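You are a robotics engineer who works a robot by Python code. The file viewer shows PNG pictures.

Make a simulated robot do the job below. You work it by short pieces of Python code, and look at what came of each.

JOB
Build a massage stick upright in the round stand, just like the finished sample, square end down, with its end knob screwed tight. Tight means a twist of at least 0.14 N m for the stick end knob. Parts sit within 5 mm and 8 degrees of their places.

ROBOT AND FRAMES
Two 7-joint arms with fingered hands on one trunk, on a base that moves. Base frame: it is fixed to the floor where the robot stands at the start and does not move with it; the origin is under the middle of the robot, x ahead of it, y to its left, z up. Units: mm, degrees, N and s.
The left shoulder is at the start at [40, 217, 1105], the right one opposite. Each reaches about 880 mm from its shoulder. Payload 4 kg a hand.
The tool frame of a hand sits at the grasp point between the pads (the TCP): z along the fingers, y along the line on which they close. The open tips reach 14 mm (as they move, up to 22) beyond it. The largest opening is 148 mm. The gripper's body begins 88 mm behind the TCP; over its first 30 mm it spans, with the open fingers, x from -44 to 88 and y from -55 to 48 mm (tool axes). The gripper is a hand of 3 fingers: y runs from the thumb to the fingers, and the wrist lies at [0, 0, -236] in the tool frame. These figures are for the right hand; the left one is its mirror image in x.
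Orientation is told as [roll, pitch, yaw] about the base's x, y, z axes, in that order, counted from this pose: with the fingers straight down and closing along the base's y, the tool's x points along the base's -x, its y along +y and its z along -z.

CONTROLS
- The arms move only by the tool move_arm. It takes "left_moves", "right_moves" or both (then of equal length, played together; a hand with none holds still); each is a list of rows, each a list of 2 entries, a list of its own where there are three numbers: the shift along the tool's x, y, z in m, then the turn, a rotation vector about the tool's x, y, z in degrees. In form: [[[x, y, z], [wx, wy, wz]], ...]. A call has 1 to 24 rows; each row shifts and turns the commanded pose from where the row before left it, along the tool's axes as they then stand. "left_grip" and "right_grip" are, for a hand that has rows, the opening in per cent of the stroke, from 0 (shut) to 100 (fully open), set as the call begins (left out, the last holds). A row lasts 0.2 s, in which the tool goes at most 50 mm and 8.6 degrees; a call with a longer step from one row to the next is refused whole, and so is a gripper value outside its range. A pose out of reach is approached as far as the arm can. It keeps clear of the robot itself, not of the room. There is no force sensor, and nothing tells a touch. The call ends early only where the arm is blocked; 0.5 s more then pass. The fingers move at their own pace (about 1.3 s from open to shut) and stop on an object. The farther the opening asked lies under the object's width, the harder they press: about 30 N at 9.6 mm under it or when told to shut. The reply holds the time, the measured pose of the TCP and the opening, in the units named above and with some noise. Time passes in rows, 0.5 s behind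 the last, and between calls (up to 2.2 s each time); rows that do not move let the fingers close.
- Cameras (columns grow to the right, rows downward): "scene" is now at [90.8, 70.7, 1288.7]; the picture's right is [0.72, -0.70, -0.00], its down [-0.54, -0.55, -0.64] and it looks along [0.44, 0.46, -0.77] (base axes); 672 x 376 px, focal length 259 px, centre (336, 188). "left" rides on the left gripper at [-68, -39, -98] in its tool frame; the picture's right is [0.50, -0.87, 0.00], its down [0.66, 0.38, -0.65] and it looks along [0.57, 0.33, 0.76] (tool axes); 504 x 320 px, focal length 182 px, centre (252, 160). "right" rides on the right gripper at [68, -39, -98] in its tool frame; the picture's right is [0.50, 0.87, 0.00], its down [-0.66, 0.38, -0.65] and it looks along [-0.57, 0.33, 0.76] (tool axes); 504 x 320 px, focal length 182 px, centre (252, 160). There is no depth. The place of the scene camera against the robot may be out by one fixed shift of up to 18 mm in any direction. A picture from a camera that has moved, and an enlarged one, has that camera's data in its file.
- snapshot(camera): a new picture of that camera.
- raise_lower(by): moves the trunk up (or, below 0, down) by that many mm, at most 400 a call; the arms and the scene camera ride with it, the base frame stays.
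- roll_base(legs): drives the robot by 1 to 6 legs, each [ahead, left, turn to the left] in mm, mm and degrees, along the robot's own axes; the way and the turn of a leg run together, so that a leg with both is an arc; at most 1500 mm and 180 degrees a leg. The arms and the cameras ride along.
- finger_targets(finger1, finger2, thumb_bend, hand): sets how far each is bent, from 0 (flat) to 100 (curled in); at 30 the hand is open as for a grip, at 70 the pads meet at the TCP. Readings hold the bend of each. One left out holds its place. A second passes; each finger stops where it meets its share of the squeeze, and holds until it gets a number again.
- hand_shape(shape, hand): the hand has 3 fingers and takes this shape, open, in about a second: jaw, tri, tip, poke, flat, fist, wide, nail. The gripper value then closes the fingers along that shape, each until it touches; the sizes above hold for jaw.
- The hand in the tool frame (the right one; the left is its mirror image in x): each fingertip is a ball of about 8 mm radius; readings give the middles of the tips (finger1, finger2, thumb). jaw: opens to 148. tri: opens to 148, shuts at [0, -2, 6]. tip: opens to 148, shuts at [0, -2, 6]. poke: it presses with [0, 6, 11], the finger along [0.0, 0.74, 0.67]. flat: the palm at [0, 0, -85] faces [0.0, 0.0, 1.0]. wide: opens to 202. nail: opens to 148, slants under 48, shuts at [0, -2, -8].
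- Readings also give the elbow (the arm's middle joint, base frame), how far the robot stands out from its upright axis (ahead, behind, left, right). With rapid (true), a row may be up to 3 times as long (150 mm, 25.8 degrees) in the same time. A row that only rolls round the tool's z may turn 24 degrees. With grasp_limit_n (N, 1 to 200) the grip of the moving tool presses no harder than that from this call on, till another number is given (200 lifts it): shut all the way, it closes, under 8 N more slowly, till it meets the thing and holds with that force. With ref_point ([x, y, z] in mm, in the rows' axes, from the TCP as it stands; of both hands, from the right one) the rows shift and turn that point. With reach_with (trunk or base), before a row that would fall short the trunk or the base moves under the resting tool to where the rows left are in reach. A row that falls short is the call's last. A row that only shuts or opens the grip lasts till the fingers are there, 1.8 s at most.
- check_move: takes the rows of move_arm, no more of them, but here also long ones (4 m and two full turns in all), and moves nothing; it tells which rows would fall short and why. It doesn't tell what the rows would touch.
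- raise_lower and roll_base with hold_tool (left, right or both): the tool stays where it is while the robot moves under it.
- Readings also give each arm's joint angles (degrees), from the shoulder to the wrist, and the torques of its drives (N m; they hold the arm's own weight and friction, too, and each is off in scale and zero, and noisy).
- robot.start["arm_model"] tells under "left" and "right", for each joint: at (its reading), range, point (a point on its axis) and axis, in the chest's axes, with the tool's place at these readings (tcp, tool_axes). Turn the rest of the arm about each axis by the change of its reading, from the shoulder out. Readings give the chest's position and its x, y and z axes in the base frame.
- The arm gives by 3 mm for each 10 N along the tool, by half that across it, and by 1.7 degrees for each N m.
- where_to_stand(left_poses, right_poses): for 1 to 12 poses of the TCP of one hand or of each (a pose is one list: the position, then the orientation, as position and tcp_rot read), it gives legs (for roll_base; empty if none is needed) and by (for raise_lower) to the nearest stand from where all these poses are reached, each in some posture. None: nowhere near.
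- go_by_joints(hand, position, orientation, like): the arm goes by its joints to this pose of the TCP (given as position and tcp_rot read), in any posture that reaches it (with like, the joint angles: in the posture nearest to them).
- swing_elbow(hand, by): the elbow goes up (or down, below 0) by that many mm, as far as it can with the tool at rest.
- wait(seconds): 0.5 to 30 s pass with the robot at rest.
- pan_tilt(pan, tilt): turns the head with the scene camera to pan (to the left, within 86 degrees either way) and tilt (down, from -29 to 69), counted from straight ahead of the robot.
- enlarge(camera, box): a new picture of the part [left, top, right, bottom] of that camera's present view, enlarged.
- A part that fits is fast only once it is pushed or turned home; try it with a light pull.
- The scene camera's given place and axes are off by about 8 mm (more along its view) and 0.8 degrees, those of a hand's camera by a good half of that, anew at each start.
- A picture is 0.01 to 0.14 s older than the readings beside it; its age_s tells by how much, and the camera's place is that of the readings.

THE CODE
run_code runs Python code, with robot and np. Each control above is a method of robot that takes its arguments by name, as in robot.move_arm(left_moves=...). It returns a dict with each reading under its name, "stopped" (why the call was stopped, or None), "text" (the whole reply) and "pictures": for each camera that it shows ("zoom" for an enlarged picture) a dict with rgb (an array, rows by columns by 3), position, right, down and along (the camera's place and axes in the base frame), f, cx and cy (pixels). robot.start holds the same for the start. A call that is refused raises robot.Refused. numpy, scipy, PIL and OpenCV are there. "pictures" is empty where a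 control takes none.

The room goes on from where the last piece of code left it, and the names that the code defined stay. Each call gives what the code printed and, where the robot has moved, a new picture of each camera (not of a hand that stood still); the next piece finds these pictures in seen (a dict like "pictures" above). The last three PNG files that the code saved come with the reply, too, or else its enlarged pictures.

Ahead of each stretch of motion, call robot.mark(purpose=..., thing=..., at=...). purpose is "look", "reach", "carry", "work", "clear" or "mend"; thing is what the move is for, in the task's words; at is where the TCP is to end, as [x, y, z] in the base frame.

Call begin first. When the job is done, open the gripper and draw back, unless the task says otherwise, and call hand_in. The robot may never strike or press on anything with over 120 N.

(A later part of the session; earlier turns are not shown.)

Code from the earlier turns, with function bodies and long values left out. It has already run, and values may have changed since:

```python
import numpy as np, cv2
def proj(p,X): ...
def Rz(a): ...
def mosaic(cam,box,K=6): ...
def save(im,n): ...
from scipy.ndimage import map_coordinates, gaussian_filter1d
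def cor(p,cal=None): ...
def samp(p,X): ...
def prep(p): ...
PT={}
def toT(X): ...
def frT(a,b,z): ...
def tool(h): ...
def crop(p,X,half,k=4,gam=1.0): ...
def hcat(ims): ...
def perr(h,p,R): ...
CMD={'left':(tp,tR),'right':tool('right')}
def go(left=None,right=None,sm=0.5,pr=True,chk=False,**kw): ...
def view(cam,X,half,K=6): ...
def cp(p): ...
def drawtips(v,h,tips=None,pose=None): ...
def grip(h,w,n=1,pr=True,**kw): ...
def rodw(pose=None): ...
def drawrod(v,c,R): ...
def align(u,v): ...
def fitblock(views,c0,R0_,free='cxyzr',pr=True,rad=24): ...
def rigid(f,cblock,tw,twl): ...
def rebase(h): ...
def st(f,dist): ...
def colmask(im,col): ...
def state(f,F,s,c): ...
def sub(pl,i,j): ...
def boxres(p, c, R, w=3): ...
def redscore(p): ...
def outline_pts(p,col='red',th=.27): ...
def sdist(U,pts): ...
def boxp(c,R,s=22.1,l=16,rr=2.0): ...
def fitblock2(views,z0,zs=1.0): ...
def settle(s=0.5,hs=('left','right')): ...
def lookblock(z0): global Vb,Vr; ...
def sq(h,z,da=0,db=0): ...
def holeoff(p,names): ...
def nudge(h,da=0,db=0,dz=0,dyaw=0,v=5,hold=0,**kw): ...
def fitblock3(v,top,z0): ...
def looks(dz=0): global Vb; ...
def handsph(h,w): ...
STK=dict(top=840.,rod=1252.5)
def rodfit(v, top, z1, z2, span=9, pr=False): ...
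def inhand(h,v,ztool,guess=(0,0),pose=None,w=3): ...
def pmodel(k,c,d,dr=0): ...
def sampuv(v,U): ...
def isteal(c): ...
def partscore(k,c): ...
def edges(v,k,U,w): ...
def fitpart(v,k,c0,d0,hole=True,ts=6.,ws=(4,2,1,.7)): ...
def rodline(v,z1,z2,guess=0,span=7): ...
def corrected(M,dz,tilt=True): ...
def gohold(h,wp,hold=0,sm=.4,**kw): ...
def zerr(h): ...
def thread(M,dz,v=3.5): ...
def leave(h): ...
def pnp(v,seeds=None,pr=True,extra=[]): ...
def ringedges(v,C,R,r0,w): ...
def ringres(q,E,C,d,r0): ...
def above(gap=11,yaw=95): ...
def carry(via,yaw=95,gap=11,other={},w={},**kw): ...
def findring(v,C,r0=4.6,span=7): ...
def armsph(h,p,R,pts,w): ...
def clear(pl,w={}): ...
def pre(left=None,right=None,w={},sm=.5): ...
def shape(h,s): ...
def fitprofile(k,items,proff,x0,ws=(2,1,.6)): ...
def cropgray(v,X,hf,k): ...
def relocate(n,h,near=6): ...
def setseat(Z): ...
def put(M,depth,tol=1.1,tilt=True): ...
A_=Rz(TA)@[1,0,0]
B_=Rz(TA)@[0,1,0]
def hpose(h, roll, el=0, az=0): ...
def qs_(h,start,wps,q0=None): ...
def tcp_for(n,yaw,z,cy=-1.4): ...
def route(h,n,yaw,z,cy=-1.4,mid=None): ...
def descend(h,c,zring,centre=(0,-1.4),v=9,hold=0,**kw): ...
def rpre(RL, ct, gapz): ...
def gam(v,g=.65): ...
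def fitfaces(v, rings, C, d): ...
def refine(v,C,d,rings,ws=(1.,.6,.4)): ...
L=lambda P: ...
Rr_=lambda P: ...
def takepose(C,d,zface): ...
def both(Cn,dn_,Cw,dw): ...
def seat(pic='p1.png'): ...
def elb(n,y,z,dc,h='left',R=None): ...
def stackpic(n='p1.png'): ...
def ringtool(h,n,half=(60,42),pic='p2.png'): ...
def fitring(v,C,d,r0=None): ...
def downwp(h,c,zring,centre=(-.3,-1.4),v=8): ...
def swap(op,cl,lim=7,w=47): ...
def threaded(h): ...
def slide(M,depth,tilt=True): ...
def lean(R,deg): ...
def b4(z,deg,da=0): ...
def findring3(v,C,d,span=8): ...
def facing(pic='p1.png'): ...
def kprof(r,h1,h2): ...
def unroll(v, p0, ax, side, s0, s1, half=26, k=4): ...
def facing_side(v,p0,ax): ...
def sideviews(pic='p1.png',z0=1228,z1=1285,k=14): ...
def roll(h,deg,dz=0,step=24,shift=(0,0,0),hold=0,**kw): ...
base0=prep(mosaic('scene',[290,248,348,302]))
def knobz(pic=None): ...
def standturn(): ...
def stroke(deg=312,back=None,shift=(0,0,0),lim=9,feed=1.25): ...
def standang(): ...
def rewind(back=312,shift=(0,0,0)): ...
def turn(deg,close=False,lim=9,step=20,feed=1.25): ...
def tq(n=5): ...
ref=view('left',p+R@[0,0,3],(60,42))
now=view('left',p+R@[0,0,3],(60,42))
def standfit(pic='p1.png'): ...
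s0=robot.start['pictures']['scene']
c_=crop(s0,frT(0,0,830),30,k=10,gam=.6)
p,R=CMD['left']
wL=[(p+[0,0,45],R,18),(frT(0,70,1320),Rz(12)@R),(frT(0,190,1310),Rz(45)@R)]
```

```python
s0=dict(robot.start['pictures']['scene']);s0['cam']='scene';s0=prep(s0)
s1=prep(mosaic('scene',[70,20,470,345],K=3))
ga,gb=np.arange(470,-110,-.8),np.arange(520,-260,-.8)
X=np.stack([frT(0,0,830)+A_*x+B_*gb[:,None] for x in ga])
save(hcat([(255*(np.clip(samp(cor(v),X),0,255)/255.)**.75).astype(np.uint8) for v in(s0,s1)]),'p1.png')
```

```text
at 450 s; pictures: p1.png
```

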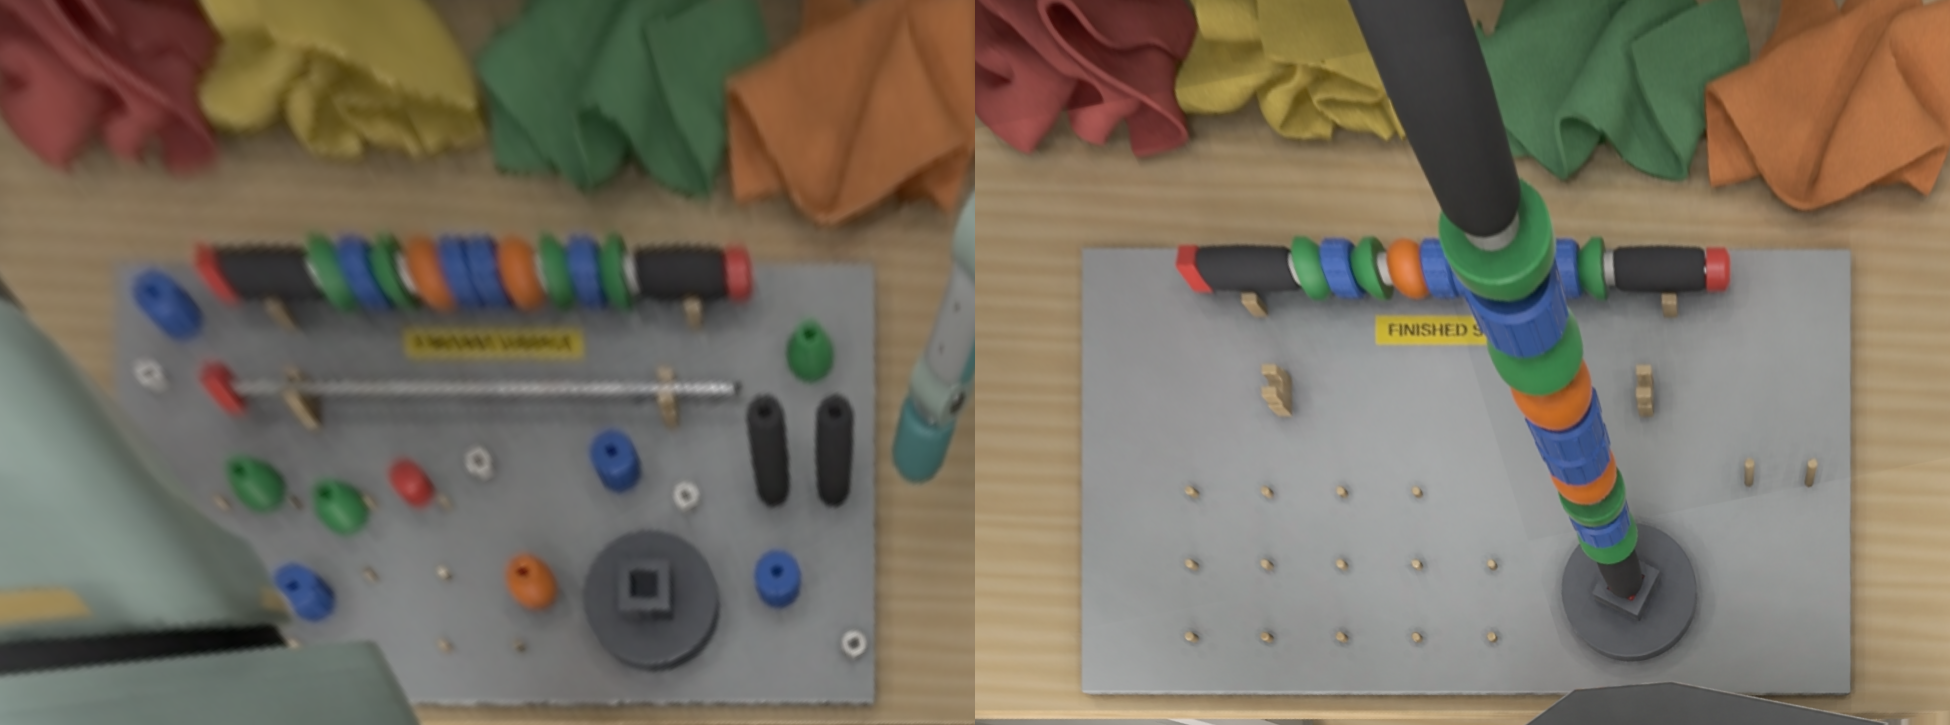

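Request:
hand_in()

```text
Handed in.
```

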